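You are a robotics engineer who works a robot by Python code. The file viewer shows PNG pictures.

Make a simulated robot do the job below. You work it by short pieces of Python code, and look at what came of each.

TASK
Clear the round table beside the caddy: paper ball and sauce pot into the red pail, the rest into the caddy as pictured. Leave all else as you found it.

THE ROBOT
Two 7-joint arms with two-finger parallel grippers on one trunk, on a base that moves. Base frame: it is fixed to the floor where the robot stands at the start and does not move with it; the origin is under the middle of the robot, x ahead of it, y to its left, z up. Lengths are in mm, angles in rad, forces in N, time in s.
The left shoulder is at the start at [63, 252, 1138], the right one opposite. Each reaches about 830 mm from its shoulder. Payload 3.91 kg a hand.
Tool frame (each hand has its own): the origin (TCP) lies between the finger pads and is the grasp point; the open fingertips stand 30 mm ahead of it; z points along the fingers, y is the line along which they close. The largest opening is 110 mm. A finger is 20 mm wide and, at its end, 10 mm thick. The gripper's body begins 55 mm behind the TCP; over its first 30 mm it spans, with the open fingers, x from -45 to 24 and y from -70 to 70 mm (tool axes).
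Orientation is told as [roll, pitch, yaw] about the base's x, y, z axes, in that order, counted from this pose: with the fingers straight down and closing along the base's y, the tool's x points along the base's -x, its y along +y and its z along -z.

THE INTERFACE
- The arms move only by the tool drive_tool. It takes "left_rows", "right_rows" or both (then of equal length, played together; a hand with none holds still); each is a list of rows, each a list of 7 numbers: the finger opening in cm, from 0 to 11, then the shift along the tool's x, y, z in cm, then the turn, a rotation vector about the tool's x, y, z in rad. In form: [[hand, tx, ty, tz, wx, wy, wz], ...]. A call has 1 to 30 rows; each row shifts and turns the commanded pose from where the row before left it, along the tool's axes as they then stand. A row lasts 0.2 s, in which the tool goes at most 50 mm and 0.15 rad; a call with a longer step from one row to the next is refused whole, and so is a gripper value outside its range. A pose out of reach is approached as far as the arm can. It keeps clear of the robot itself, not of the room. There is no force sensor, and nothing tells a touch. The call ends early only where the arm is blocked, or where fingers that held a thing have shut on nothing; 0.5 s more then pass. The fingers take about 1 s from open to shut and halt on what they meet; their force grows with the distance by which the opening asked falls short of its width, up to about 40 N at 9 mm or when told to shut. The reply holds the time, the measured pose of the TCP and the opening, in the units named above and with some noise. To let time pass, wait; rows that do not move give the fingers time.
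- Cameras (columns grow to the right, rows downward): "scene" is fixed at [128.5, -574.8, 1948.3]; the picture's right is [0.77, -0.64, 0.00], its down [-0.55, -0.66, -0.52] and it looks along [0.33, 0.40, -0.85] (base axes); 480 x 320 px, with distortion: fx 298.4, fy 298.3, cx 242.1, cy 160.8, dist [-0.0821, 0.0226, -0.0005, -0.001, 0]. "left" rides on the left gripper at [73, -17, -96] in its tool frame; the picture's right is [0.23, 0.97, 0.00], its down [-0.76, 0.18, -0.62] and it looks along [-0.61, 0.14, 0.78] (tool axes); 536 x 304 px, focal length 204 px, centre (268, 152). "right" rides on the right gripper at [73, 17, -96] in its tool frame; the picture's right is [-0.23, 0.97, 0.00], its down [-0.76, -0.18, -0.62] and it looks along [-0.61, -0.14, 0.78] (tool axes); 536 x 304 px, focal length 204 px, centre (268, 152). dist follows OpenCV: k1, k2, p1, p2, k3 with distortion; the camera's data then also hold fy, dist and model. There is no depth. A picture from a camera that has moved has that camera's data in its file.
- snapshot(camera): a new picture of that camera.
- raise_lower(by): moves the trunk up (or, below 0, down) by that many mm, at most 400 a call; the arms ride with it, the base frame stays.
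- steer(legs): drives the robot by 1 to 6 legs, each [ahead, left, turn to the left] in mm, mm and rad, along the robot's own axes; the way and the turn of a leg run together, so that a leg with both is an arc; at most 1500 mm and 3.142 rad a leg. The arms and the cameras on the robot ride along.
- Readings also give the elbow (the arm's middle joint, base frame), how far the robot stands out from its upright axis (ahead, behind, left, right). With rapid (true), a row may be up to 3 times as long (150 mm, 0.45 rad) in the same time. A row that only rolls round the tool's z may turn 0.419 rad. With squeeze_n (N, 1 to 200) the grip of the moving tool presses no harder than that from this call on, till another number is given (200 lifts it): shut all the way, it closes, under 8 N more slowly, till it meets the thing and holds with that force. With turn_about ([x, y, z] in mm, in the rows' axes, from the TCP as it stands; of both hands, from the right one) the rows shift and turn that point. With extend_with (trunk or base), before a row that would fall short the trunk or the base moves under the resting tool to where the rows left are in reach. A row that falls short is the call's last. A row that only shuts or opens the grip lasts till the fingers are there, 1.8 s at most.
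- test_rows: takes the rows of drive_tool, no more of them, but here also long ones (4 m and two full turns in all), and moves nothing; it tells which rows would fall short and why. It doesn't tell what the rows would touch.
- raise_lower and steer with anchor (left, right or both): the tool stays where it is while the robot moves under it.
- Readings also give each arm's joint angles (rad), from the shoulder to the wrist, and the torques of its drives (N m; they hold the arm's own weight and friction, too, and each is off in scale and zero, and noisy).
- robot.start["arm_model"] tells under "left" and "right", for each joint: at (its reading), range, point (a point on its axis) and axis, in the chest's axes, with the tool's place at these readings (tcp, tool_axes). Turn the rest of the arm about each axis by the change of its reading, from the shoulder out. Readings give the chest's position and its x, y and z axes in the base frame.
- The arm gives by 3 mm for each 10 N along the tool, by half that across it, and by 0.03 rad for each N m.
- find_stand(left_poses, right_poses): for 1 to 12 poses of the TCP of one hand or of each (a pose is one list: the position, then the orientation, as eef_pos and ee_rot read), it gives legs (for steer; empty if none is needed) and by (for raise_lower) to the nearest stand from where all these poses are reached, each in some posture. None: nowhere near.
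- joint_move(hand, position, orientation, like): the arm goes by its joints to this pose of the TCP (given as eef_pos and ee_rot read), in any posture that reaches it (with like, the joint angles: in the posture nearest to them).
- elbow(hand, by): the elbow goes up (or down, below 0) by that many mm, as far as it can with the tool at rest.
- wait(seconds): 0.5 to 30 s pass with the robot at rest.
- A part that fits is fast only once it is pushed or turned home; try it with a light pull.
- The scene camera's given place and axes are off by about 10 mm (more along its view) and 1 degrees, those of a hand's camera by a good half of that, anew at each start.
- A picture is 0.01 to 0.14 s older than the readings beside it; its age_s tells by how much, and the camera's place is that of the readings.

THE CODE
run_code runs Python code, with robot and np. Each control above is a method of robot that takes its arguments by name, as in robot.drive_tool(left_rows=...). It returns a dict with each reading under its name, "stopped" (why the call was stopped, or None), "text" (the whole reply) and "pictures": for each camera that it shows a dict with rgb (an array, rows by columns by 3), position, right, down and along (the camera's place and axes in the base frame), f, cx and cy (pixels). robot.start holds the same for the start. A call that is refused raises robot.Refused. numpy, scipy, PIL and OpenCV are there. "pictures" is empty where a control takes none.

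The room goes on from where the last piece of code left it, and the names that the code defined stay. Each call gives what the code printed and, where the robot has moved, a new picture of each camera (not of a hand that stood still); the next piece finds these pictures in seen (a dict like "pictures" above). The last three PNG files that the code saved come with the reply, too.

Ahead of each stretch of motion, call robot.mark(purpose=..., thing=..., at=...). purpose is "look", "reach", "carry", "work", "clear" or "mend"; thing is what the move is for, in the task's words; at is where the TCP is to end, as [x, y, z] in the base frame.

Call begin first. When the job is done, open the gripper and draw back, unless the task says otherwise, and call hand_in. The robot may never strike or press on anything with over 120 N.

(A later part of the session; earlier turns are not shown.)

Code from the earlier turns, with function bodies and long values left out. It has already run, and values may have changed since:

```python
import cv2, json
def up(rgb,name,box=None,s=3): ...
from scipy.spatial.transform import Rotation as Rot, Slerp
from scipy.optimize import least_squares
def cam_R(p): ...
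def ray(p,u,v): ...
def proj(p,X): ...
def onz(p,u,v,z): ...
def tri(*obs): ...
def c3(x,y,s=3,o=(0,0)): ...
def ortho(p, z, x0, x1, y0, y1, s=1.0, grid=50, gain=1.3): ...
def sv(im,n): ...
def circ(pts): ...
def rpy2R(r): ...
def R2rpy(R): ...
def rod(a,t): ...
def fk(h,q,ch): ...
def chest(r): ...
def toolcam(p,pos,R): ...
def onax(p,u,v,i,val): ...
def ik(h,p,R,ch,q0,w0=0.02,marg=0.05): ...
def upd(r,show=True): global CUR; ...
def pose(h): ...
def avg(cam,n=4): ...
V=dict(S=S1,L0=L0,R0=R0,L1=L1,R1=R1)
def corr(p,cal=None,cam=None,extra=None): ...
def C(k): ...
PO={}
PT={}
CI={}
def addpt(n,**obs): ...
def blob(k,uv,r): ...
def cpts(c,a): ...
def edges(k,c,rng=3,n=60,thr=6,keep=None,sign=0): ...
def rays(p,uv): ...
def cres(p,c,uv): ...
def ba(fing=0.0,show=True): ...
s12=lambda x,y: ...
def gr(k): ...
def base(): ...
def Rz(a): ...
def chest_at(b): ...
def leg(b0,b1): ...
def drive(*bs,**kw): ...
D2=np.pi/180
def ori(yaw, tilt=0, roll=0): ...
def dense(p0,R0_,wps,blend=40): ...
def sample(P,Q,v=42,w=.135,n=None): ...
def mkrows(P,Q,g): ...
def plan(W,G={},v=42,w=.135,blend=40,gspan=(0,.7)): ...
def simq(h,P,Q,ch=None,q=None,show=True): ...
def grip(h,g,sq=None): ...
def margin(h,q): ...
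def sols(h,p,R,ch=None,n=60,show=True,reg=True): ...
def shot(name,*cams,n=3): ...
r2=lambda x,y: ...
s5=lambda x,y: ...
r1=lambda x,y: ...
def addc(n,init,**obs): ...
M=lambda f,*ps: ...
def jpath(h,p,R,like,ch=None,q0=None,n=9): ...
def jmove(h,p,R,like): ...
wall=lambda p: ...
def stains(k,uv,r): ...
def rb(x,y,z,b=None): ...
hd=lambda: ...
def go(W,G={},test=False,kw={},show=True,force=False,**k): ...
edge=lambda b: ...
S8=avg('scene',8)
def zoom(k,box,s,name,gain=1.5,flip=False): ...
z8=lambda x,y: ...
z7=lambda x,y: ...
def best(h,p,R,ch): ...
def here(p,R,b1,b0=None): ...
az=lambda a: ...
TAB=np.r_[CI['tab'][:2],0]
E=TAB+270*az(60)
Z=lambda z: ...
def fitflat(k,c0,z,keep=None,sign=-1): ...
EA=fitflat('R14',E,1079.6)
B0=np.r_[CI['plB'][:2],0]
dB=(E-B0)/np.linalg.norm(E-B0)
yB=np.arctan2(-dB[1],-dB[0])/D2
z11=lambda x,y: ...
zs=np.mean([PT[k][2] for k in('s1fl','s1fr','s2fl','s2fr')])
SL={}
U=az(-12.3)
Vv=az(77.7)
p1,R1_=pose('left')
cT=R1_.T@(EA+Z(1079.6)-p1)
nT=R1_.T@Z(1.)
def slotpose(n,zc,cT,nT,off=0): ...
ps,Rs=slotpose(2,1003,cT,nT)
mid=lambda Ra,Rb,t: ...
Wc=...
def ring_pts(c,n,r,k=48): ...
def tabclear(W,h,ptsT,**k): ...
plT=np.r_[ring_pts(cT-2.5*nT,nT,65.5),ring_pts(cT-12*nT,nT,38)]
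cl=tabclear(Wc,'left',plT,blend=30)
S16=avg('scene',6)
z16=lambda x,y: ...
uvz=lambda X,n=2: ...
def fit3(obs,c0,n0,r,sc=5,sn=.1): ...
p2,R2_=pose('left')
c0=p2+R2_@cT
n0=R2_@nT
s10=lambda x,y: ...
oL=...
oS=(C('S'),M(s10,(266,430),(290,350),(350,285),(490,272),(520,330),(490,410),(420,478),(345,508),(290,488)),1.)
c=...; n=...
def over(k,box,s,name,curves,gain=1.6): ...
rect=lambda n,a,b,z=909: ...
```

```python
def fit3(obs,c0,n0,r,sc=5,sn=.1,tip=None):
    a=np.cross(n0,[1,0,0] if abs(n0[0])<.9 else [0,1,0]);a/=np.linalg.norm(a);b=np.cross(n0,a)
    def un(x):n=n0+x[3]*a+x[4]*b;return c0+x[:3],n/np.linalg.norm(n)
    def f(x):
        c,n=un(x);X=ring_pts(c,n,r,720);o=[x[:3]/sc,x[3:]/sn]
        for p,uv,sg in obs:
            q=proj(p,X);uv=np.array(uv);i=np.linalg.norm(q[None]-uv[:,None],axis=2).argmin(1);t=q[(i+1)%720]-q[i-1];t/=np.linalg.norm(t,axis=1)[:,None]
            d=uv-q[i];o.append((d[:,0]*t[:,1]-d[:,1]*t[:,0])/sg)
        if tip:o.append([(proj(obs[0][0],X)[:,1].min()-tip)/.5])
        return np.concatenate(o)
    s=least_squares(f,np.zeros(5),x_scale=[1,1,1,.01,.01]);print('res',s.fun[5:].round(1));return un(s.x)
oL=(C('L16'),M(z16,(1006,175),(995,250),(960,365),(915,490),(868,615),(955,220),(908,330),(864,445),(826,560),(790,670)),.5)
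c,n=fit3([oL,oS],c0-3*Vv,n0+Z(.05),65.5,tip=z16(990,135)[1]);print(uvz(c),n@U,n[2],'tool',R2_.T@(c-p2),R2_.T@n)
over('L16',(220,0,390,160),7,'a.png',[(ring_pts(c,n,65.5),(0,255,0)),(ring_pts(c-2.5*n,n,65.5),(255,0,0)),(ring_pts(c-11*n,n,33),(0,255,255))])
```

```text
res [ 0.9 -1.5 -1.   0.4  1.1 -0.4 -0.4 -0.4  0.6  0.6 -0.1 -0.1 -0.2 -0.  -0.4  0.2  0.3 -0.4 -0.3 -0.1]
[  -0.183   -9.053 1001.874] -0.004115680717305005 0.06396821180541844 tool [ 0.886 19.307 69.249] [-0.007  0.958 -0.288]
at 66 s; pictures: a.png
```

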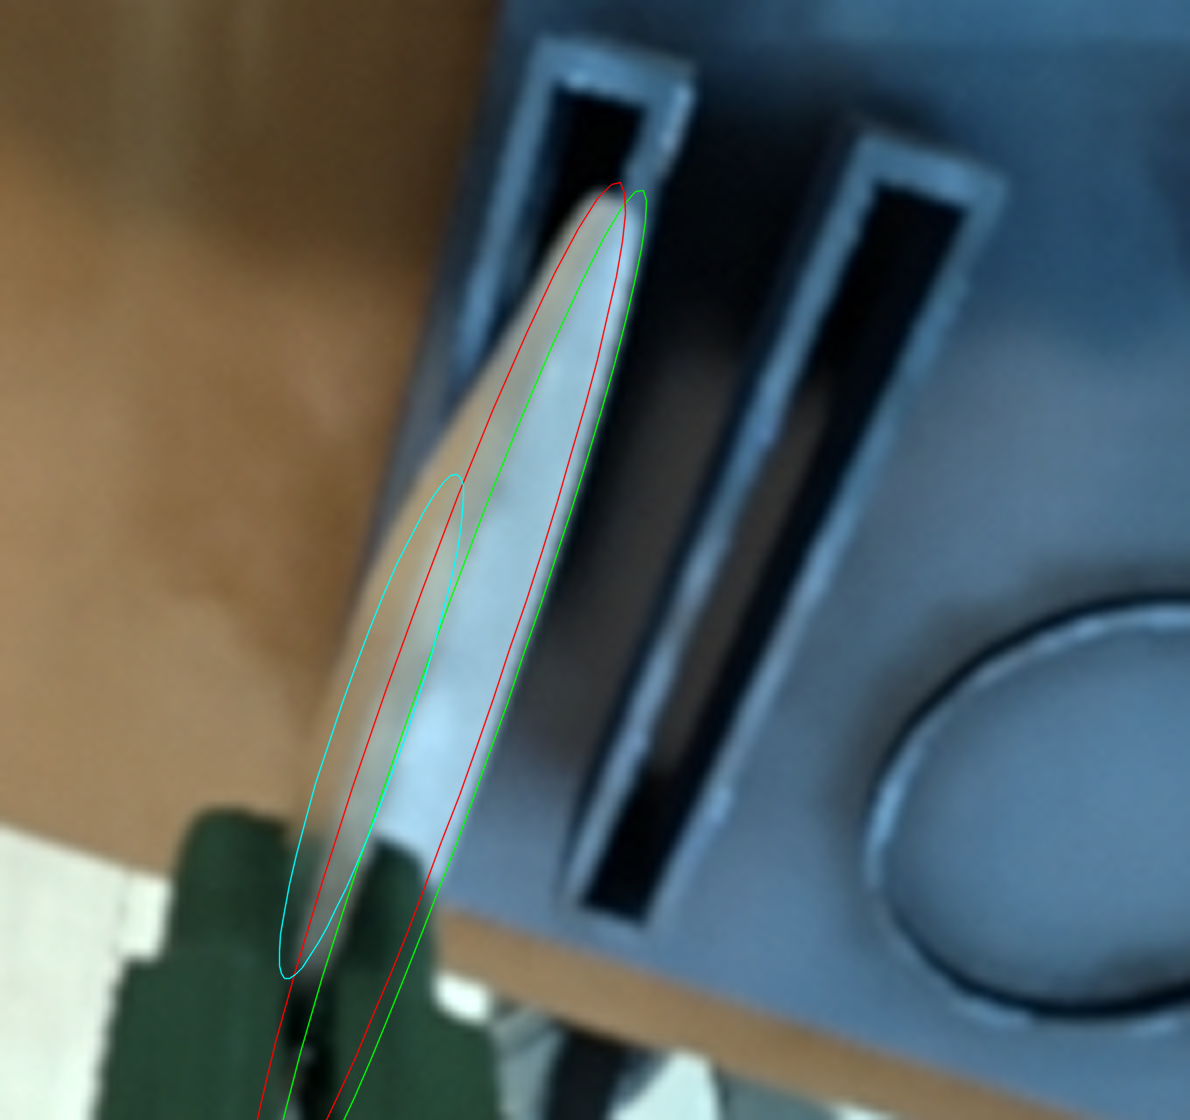

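```python
cT=R2_.T@(c-p2);nT=R2_.T@n
SL0=dict(SL)
for k in SL:SL[k]=SL0[k]+1.2*U+2.5*Vv
U=az(-12.8);Vv=az(77.2)
robot.mark(purpose='carry',thing='first plate',at=slotpose(2,920,cT,nT)[0].tolist())
r=go({'left':[slotpose(2,988,cT,nT,3),slotpose(2,965,cT,nT,2.5)]},v=16,blend=8)
shot('17','left');p2,R2_=pose('left');c=p2+R2_@cT;n=R2_@nT;print(uvz(c),n@U,n[2])
over('L17',(220,0,400,180),7,'a.png',[(ring_pts(c,n,65.5),(0,255,0)),(rect(1,66.8,6.7),(255,255,0)),(rect(2,66.8,6.7),(255,255,0))])
```

```text
t 67.1 stopped None base [360.7, 125.2, -0.646] chest [347.1, 132.0, 1262.0]
  left [874.5, 207.7, 1037.0] [-0.292, -0.01, 2.922] gap 3.2 elb [819.3, 447.2, 1304.2] q [2.051, 1.108, -2.133, 2.032, 1.539, -1.573, -1.827]
  right [520.7, -607.8, 1100.5] [-0.006, -0.003, -1.776] gap 58.1 elb [287.7, -404.1, 1274.9] q [1.752, 0.757, -1.571, 0.784, 1.567, -1.628, 1.148]
 miss left [-0.3 -0.4  0.1] 0.004 tq [11.51, -3.54, 7.85, -0.45, -0.2, -0.33, -0.22]
[  0.006  -3.967 965.119] -0.0028963769655432877 2.871129355086021e-05
at 67 s; pictures: scene, left, a.png
```

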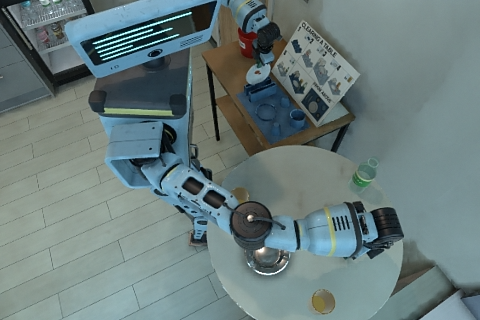

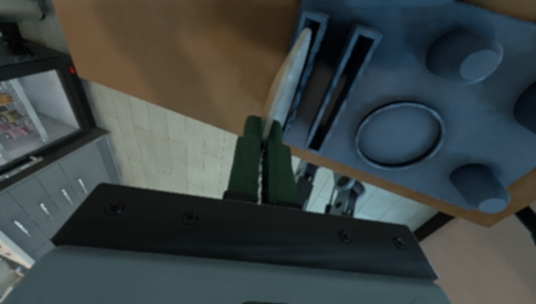

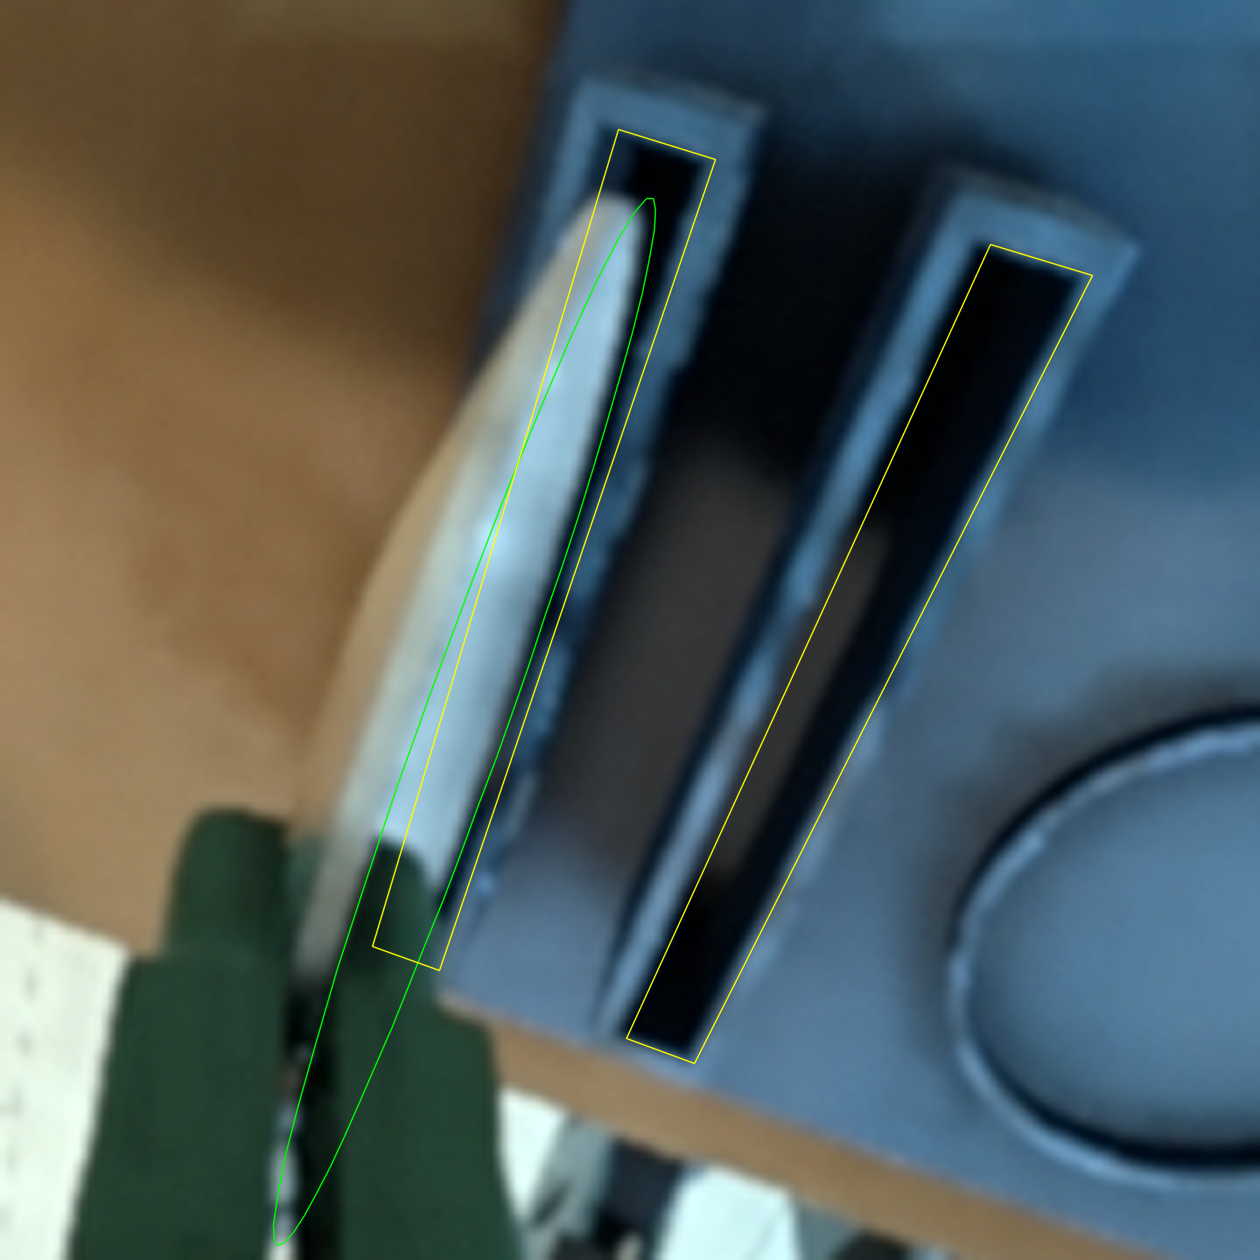

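```python
r=go({'left':[slotpose(2,948,cT,nT,.5),slotpose(2,921,cT,nT,.3)]},v=11,blend=5)
shot('18','left');p2,R2_=pose('left');c=p2+R2_@cT;n=R2_@nT;print(uvz(c),n@U,n[2])
over('L18',(220,0,430,190),6,'a.png',[(ring_pts(c,n,65.5),(0,255,0)),(rect(1,66.8,6.7),(255,255,0)),(rect(2,66.8,6.7),(255,255,0))])
```

```text
t 68.8 stopped None base [360.7, 125.2, -0.646] chest [347.2, 132.1, 1261.9]
  left [874.6, 205.0, 991.1] [-0.296, -0.008, 2.929] gap 3.2 elb [826.9, 433.5, 1286.9] q [1.944, 1.08, -2.15, 1.998, 1.47, -1.485, -1.798]
  right [520.6, -607.6, 1100.0] [-0.006, -0.003, -1.778] gap 58.1 elb [289.2, -400.7, 1272.8] q [1.751, 0.757, -1.569, 0.784, 1.567, -1.628, 1.148]
 miss left [ 0.3 -1.  -1.8] 0.007 tq [12.93, -2.49, 8.33, 0.61, -0.02, -0.48, -0.11]
[  0.832  -6.288 919.226] 0.004071478344184902 -0.003984471489745189
at 69 s; pictures: scene, left, a.png
```

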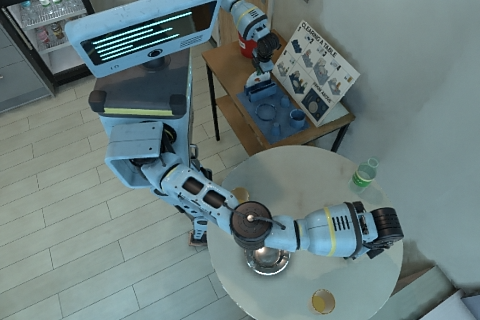

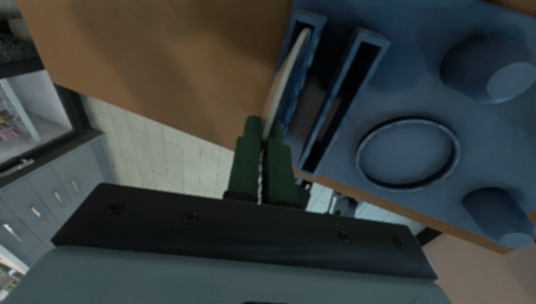

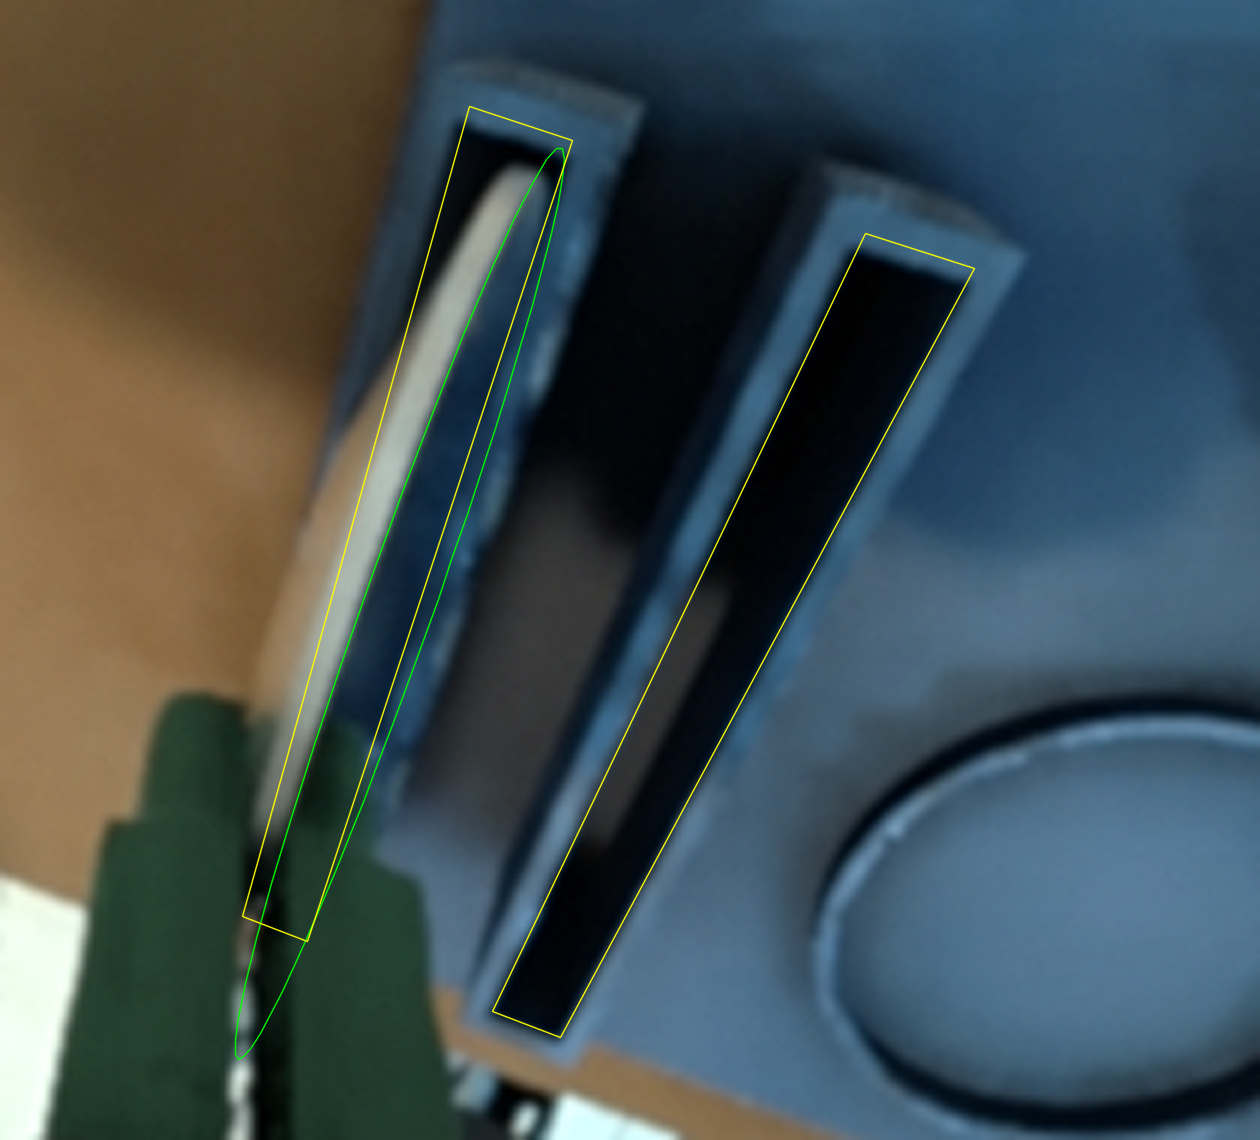

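```python
robot.mark(purpose='clear',thing='first plate',at=(p2-60*R2_[:,2]).tolist())
grip('left',24)
shot('19','left','right');print(fitflat('R19',B0,1079.6))
RP=ori(-105,73.5,90);PRE=E+68*az(75)+Z(1079)-55*RP[:,2]
robot.mark(purpose='work',thing='second plate',at=(E-68*dB+Z(1101.5)).tolist())
r=go({'left':[(p2-75*R2_[:,2],None),([745,30,1110],mid(R2_,RP,.6)),(PRE,RP)],'right':[(E-68*dB+Z(1101.5),ori(yB))]},{'left':44},v=24,w=.11,blend=30,gspan=(.3,.6))
shot('20','right','left');zoom('R20',(0,0,536,240),3,'a.png',1.2);zoom('L19',(220,0,430,190),6,'b.png',1.6)
EB=fitflat('R20',E,1079.6)
```

```text
grip left 24.4 [874.5, 204.8, 991.6] None
plate [ 536.937 -528.501 1079.6     65.5  ] 43 0.09 from table centre 100.14688125110763
[ 536.937 -528.501    0.   ]
t 73.9 stopped None base [360.7, 125.2, -0.646] chest [347.3, 131.8, 1261.7]
  left [629.5, -107.7, 1096.4] [1.282, -0.004, 2.871] gap 44.2 elb [829.1, 336.9, 1146.3] q [1.248, 0.747, -1.48, 2.295, 0.422, -0.473, -0.768]
  right [588.1, -291.9, 1102.7] [0.002, 0.0, -1.78] gap 58.1 elb [297.7, -399.4, 1279.7] q [1.782, 0.733, -1.578, 1.845, 1.642, -1.6, 2.238]
 miss left [-1.1  1.6  1.8] 0.01 tq [11.03, 0.47, 8.43, 3.33, -0.32, 0.59, -0.14]
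 miss right [2.6 0.6 1.2] 0.005 tq [13.25, -0.23, 7.39, -0.88, 0.11, 0.12, 0.02]
plate [ 600.628 -228.118 1079.6     65.5  ] 50 0.2 from table centre 268.8500837724484
at 74 s; pictures: scene, right, left, a.png, b.png
```

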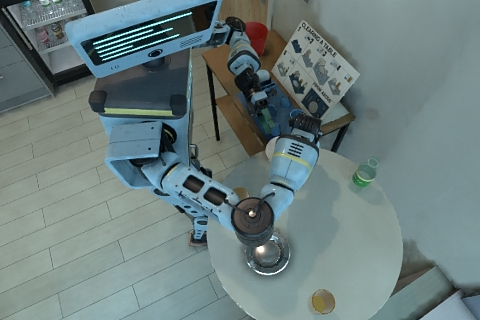

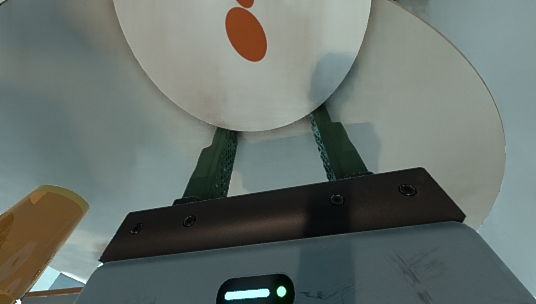

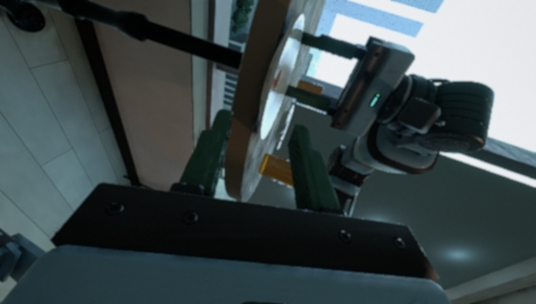

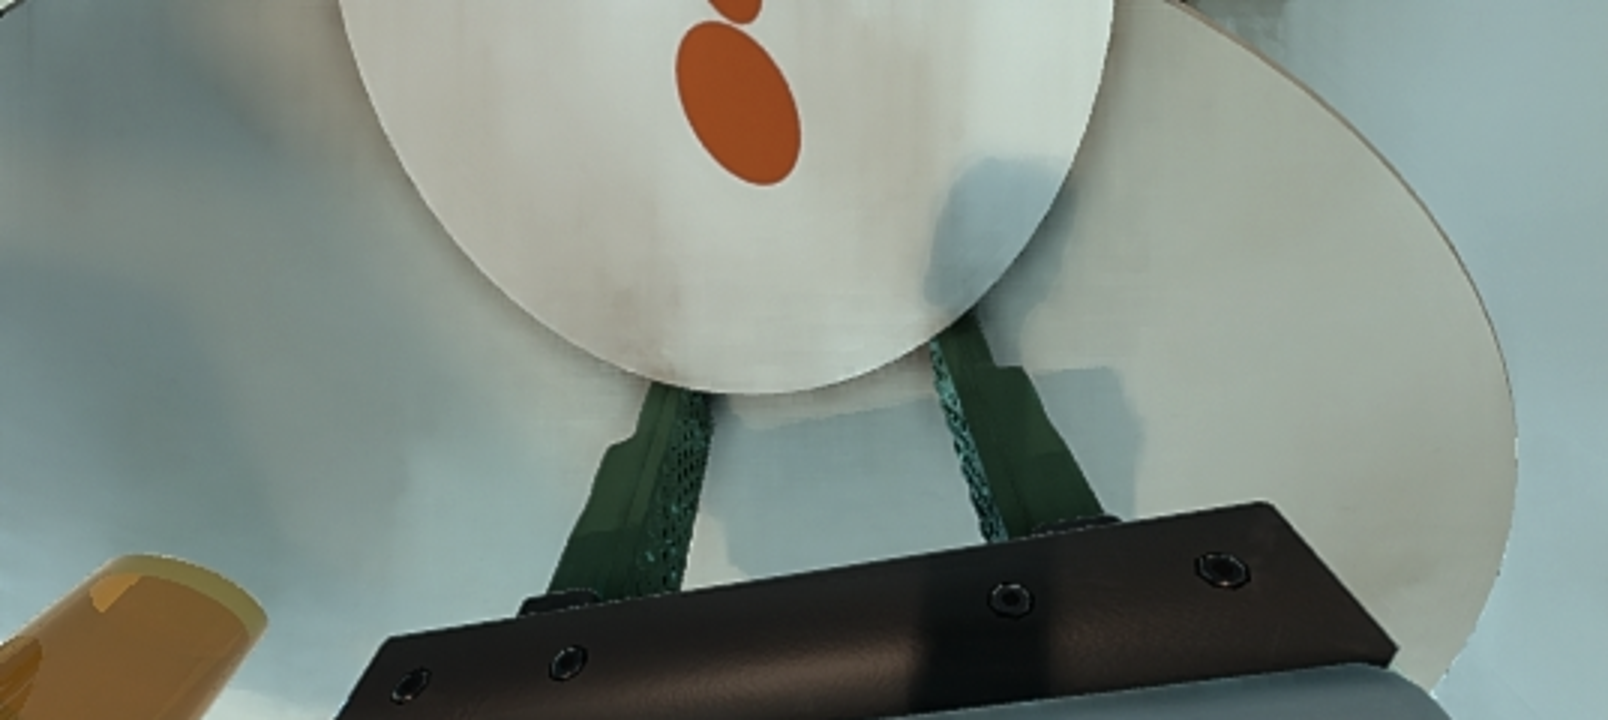

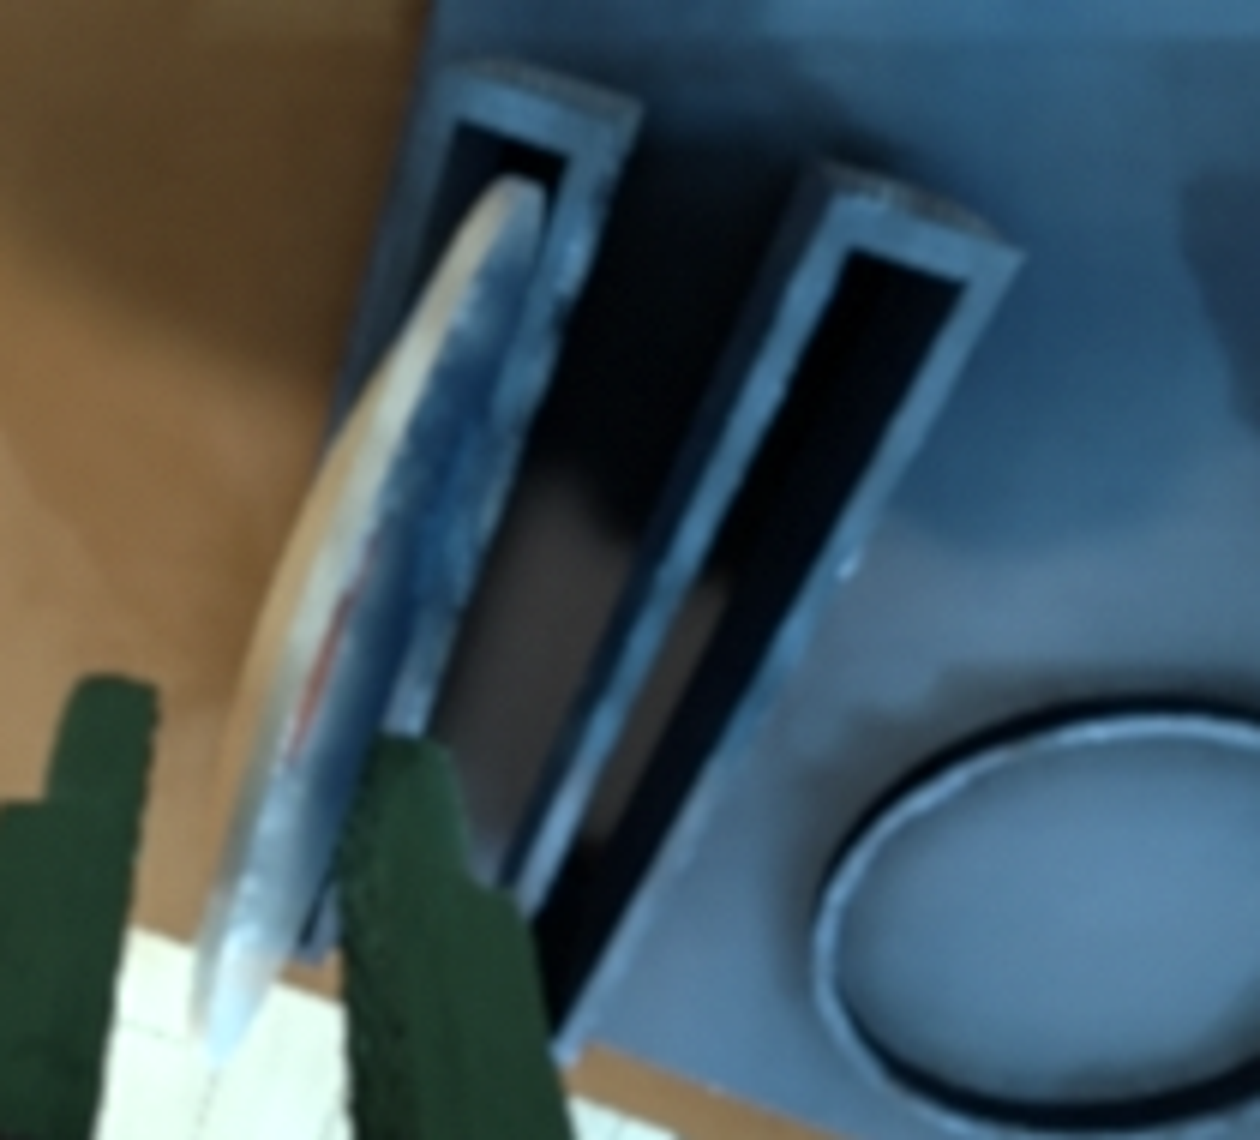

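```python
ASH=np.r_[CI['ash'][:2],0];pr,Rr=pose('right');print(CI['ash'],CI['ashI'],CI['ashB'])
for yw in(-170,-150,-130,-100,-60,-20):
    Rg=ori(yw,25);pg=ASH-56*az(yw)+Z(1078)-30*Rg[:,2];print(yw,end=' ')
    simq('right',*sample(*dense(pr,Rr,[(pr-60*dB+Z(80),None),(pg-70*Rg[:,2],Rg),(pg,Rg)])))
zoom('L6',(170,0,360,160),7,'a.png',1.6);zoom('R7',(140,0,310,70),8,'b.png',1.6);zoom(S8,(235,220,300,285),14,'c.png',1.4)
```

```text
[ 321.155 -443.29  1086.056   66.614] [ 321.653 -442.587 1088.683   48.377] [ 319.109 -440.378 1076.669   37.896]
-170 right sim err 0.0008 q [ 2.36  1.04 -2.37  1.89  1.76 -1.72  3.  ] elbow [ 170. -397. 1357.]
-150 right sim err 0.0 q [ 1.97  1.19 -1.83  2.08  1.52 -1.93  2.82] elbow [ 144. -406. 1292.]
-130 right sim err 0.0001 q [ 1.91  1.28 -1.74  2.27  1.4  -1.93  2.56] elbow [ 117. -401. 1280.]
-100 right sim err 0.0153 q [ 1.83  1.51 -1.63  2.51  1.25 -1.82  2.04] elbow [  48. -373. 1264.]
-60 right sim err 0.0801 q [ 1.41  1.94 -1.25  2.51  1.32 -1.28  1.03] elbow [ -55. -281. 1295.]
-20 right sim err 0.0001 q [ 1.95  2.09 -1.66  2.31  1.6  -1.32 -0.08] elbow [ -81. -240. 1221.]
at 74 s; pictures: a.png, b.png, c.png
```

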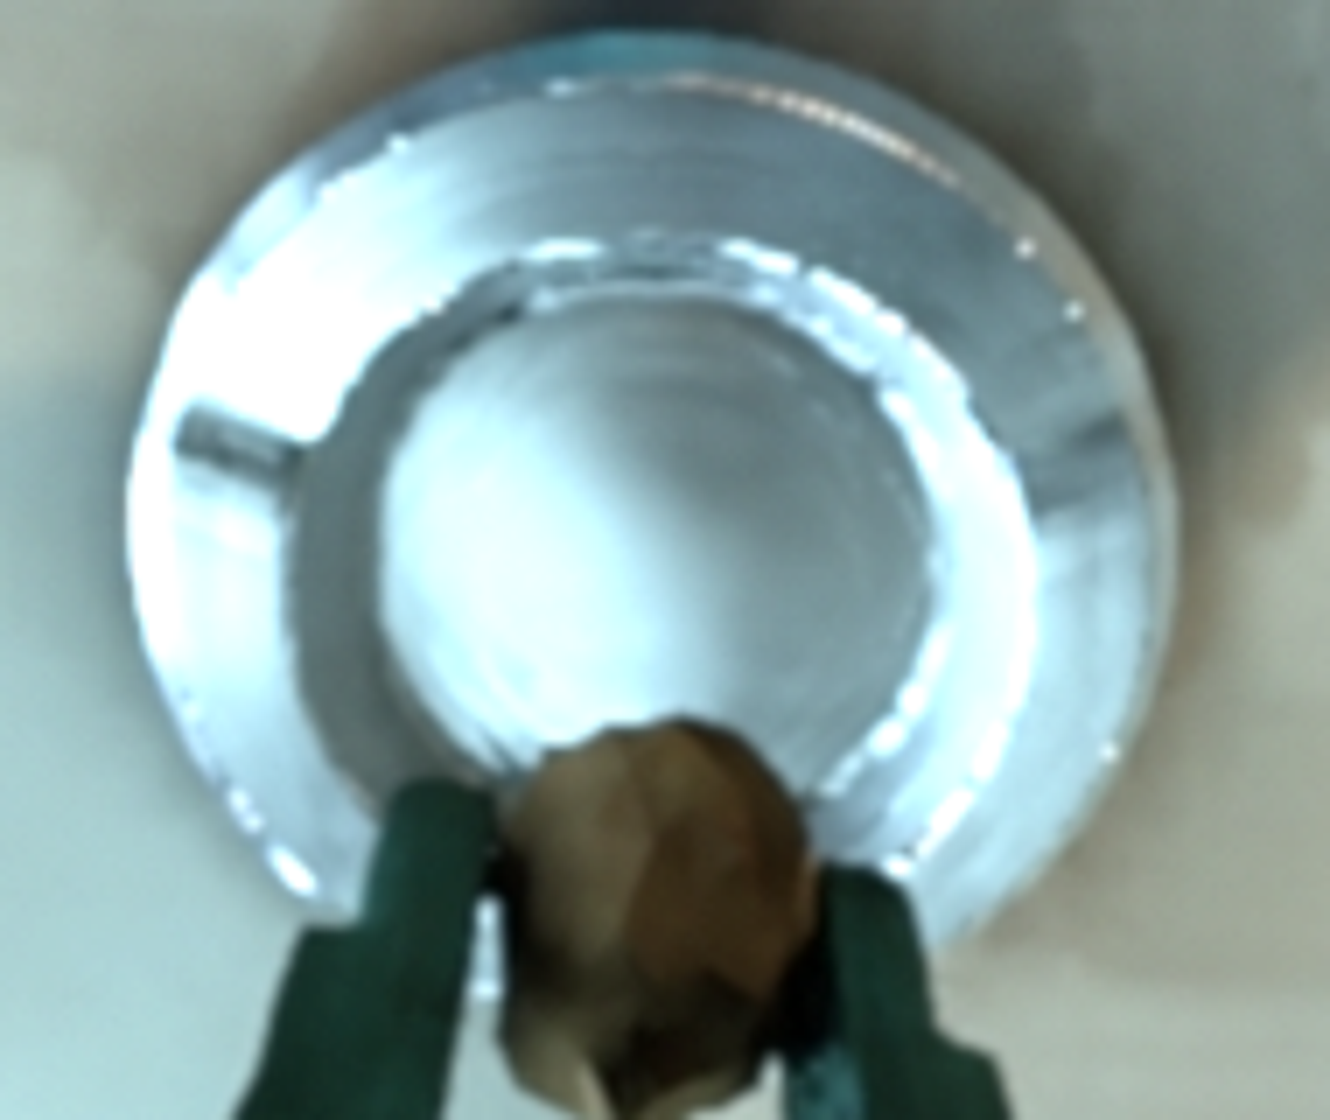

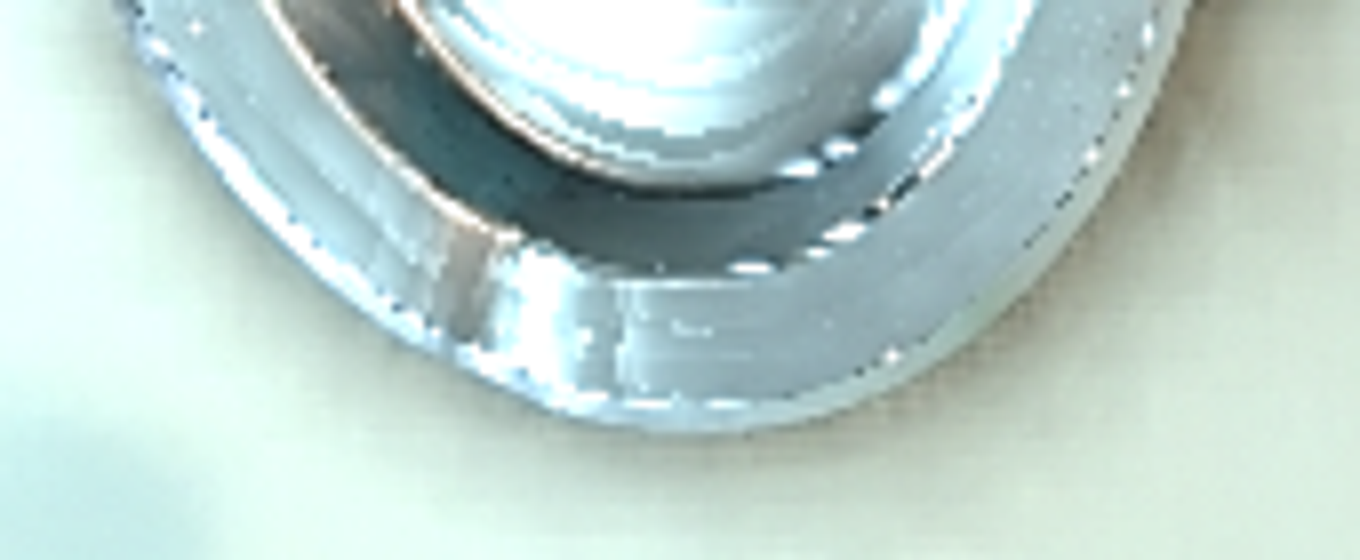

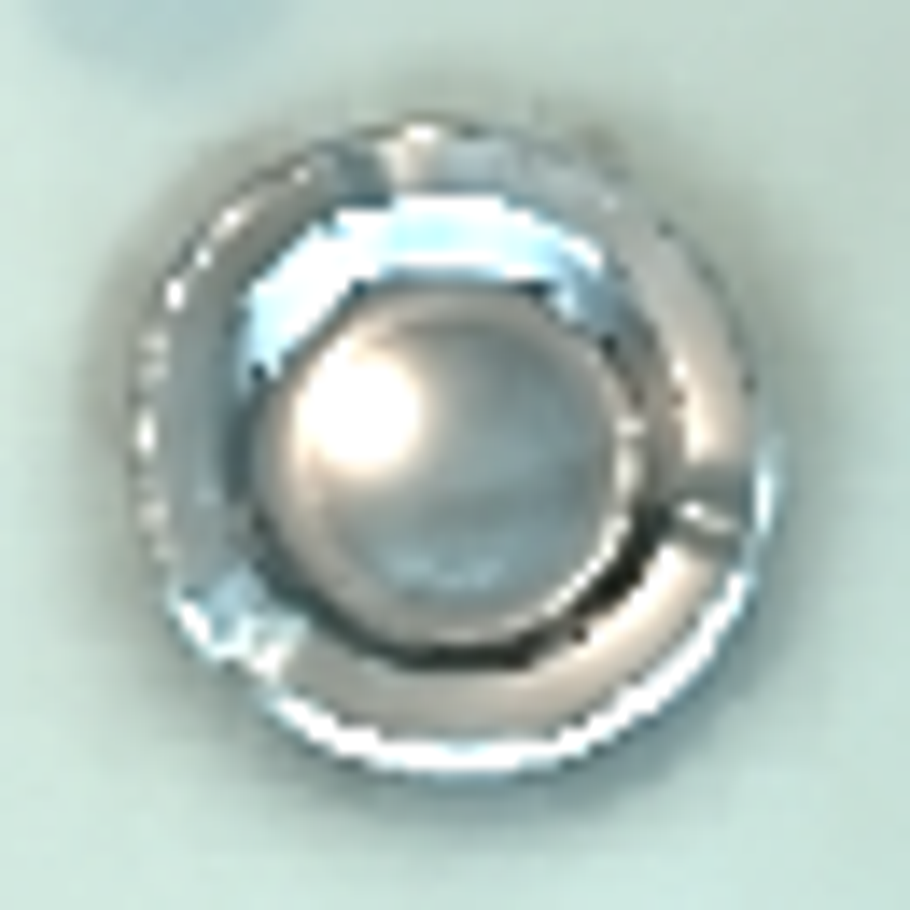

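```python
ywa=-152;Rg=ori(ywa,22,-90);pg=ASH-54*az(ywa)+Z(1078)-30*Rg[:,2]
PIN=EB+68*az(75)+Z(1079)
W={'right':[(pr-35*dB+Z(15),None),([490,-390,1165],mid(Rr,Rg,.4)),(pg-65*Rg[:,2],Rg)],'left':[(PIN,RP)]}
go(W,test=True,v=36,blend=25)
robot.mark(purpose='reach',thing='second plate',at=PIN.tolist())
r=go(W,{'right':42},v=36,blend=25,gspan=(.4,.9))
grip('left',0,30)
shot('21','left','right');zoom('L21',(150,0,400,210),5,'b.png',1.3);zoom('R21',(90,0,370,200),5.5,'a.png',1.3)
```

```text
right sim err 0.0001 q [ 2.08  1.14 -1.77  2.02  1.67 -2.01  1.27] elbow [ 158. -406. 1316.]
left sim err 0.0003 q [ 1.22  0.57 -1.48  2.13  0.38 -0.5  -0.77] elbow [ 820.  281. 1125.]
10 rows: every row is in reach
t 76.5 stopped None base [360.7, 125.2, -0.646] chest [347.4, 131.7, 1261.7]
  left [620.2, -160.9, 1079.5] [1.285, 0.003, 2.88] gap 44.2 elb [818.7, 281.5, 1125.4] q [1.218, 0.571, -1.477, 2.131, 0.374, -0.494, -0.77]
  right [398.3, -402.4, 1164.6] [-0.379, -0.003, -1.084] gap 43.1 elb [152.8, -406.3, 1328.2] q [2.194, 1.131, -1.908, 2.019, 1.689, -1.948, 1.264]
 miss right [-2.  -1.2 -1.5] 0.006 tq [9.67, -5.91, 7.05, -1.98, 0.0, -0.38, 0.12]
 miss left [2.  1.5 0.5] 0.004 tq [12.72, -0.83, 8.25, 4.35, -0.36, 0.63, -0.14]
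grip left 3.5 [618.9, -161.1, 1081.4] None
at 78 s; pictures: scene, right, left, b.png, a.png
```

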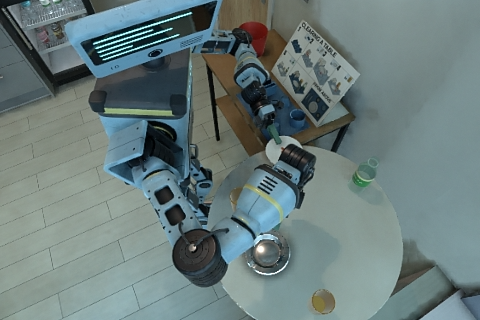

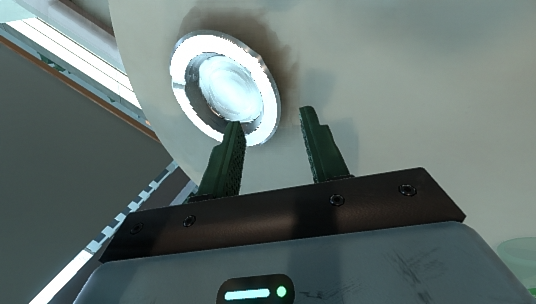

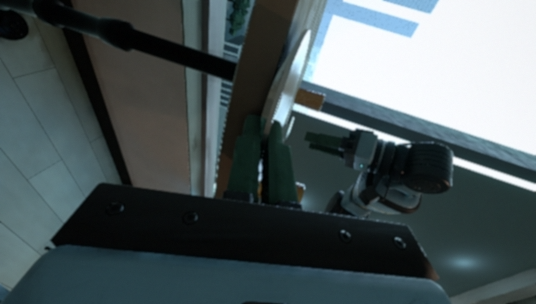

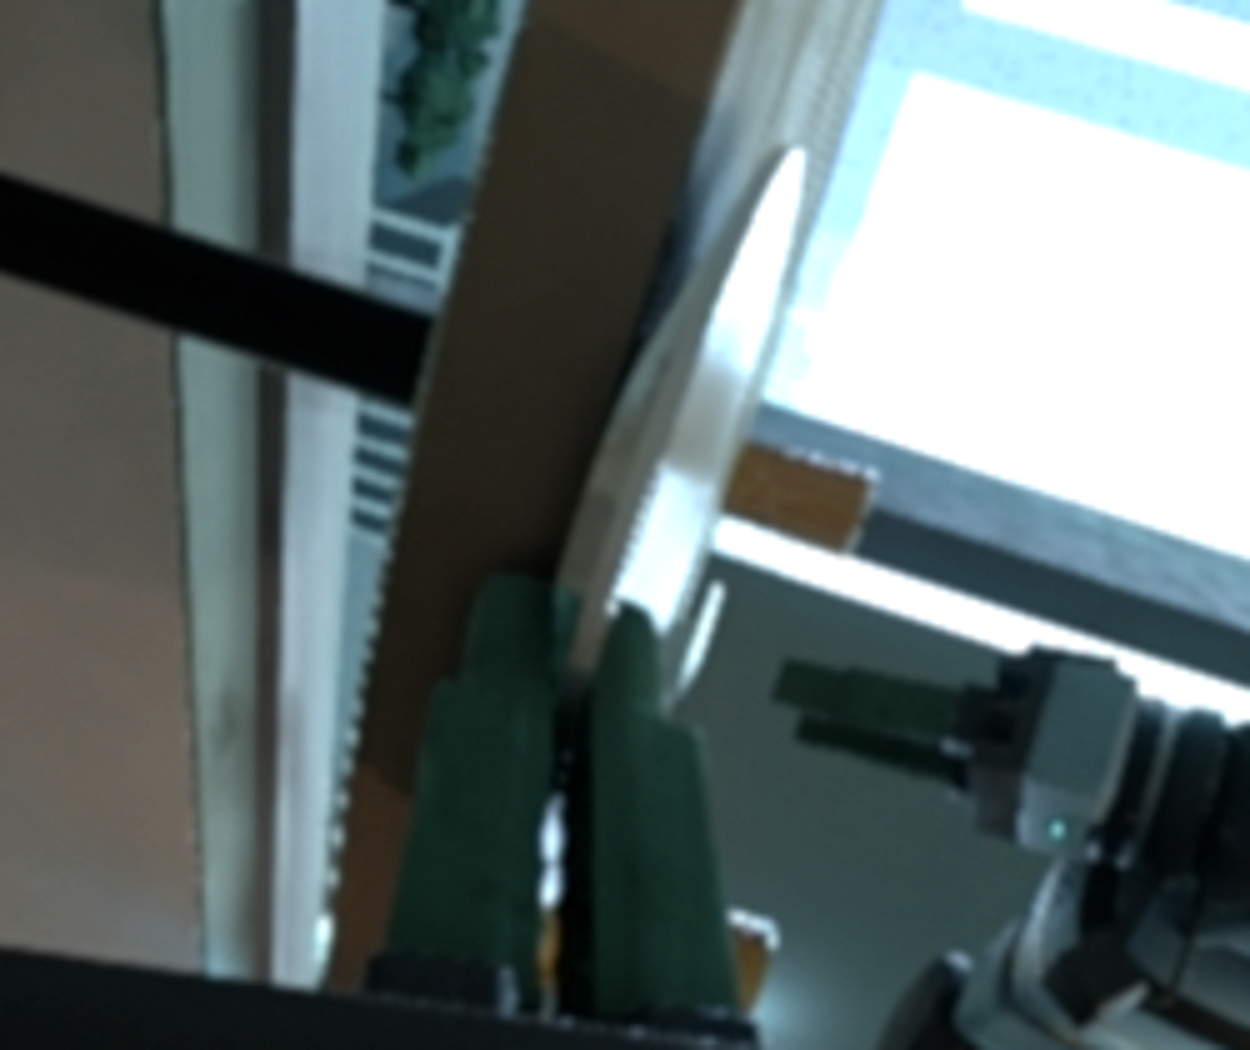

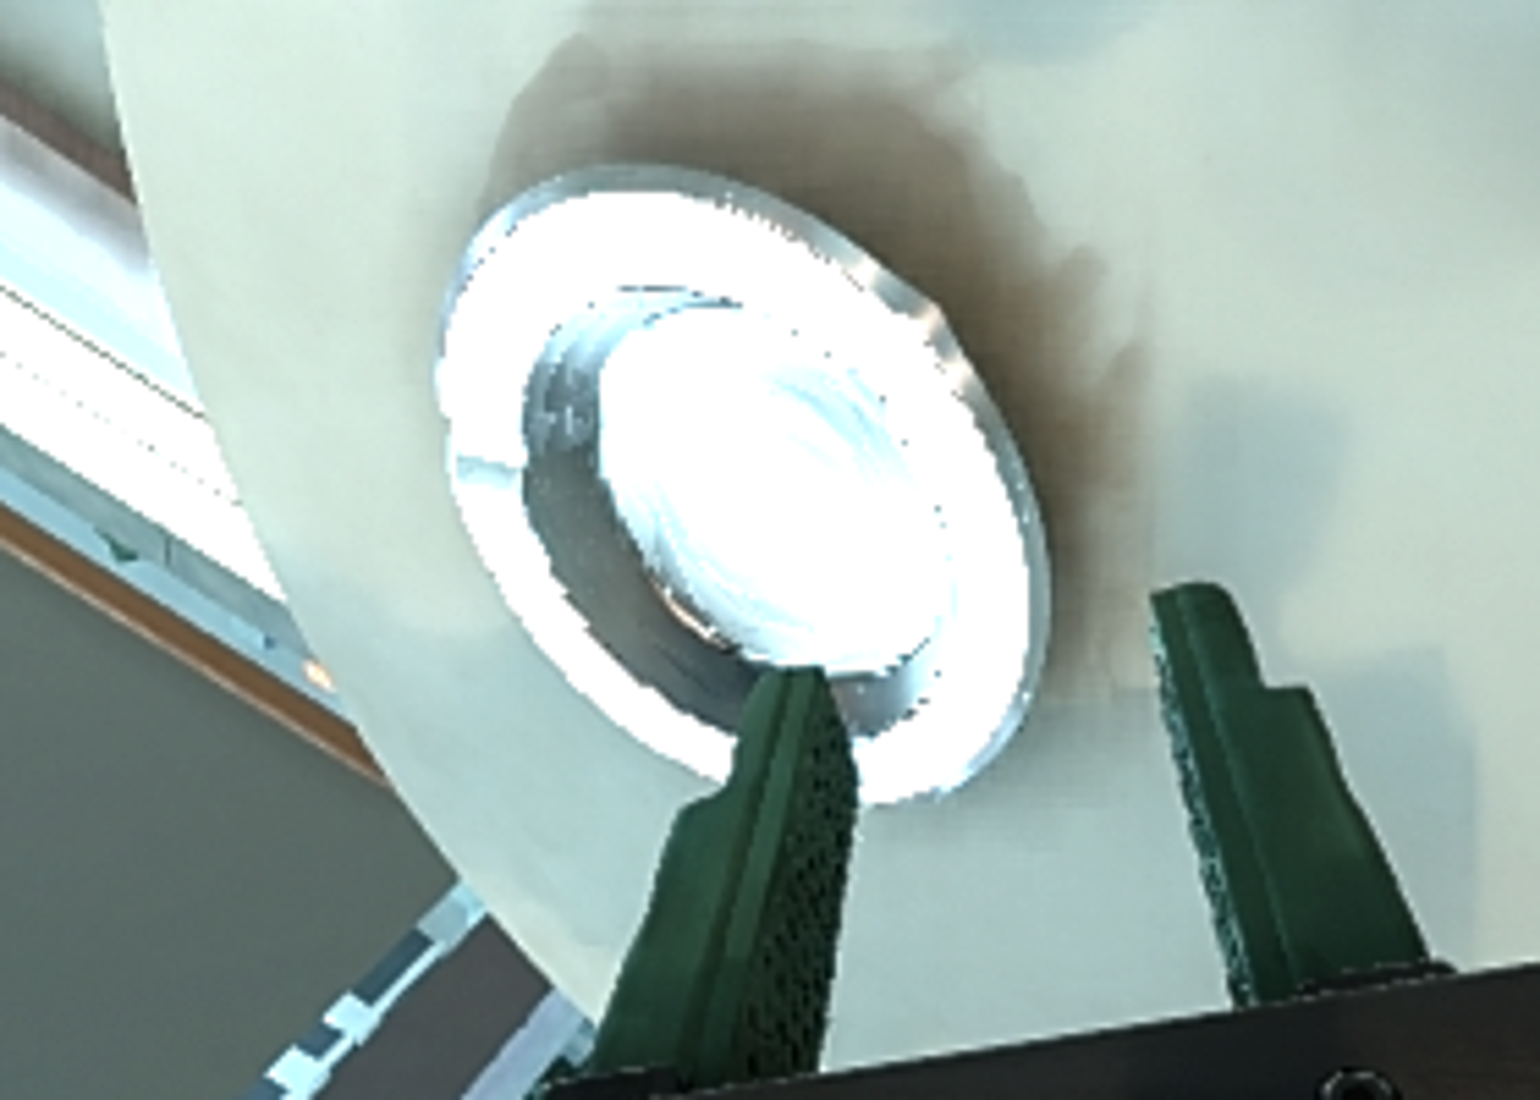

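```python
for k in SL:SL[k]=SL0[k]+.5*U+3*Vv
p1,R1_=pose('left');print(R1_.T@(EB+Z(1079.6)-p1))
ps,Rs=slotpose(1,995,cT,nT,3)
Wc={'left':[(p1+Z(42)+27*az(75),None),([745,-15,1128],mid(R1_,Rs,.52)),(ps+Z(25)-15*az(55),Rs),(ps,Rs)]}
plT=np.r_[ring_pts(cT-2.5*nT,nT,65.5),ring_pts(cT-12*nT,nT,38)]
cl=tabclear(Wc,'left',plT,blend=30);print(cl);assert cl[1:].min()>5
robot.mark(purpose='carry',thing='second plate',at=(ps-Z(75)).tolist())
r=go(Wc,blend=30,v=38,w=.12)
shot('22','left');p2,R2_=pose('left');c=p2+R2_@cT;n=R2_@nT;print(uvz(c,1),n@U,n[2])
over('L22',(210,0,380,170),7,'a.png',[(ring_pts(c,n,65.5),(0,255,0)),(rect(1,66.8,6.7),(255,255,0)),(rect(2,66.8,6.7),(255,255,0))])
```

```text
[-0.26  17.051 67.362]
[  1.  17.  38.  25.  13.  31.  67. 104. 144. 191. 240. 288. 337. 384. 413. 421.]
t 82.1 stopped None base [360.7, 125.2, -0.646] chest [347.1, 132.0, 1261.8]
  left [861.7, 161.6, 1069.3] [-0.3, -0.017, 2.933] gap 3.3 elb [832.2, 406.1, 1331.0] q [2.11, 0.962, -2.115, 1.99, 1.669, -1.595, -1.752]
  right [398.5, -402.1, 1164.8] [-0.379, -0.003, -1.084] gap 43.1 elb [155.9, -403.6, 1329.9] q [2.192, 1.131, -1.908, 2.019, 1.689, -1.946, 1.265]
 miss left [-1.5  1.7  2.4] 0.012 tq [12.66, -4.34, 7.83, -1.2, 0.02, -0.29, -0.18]
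[ -2.246  -1.116 997.433] 0.007967443093516208 -0.007922926673889835
at 82 s; pictures: scene, left, a.png
```

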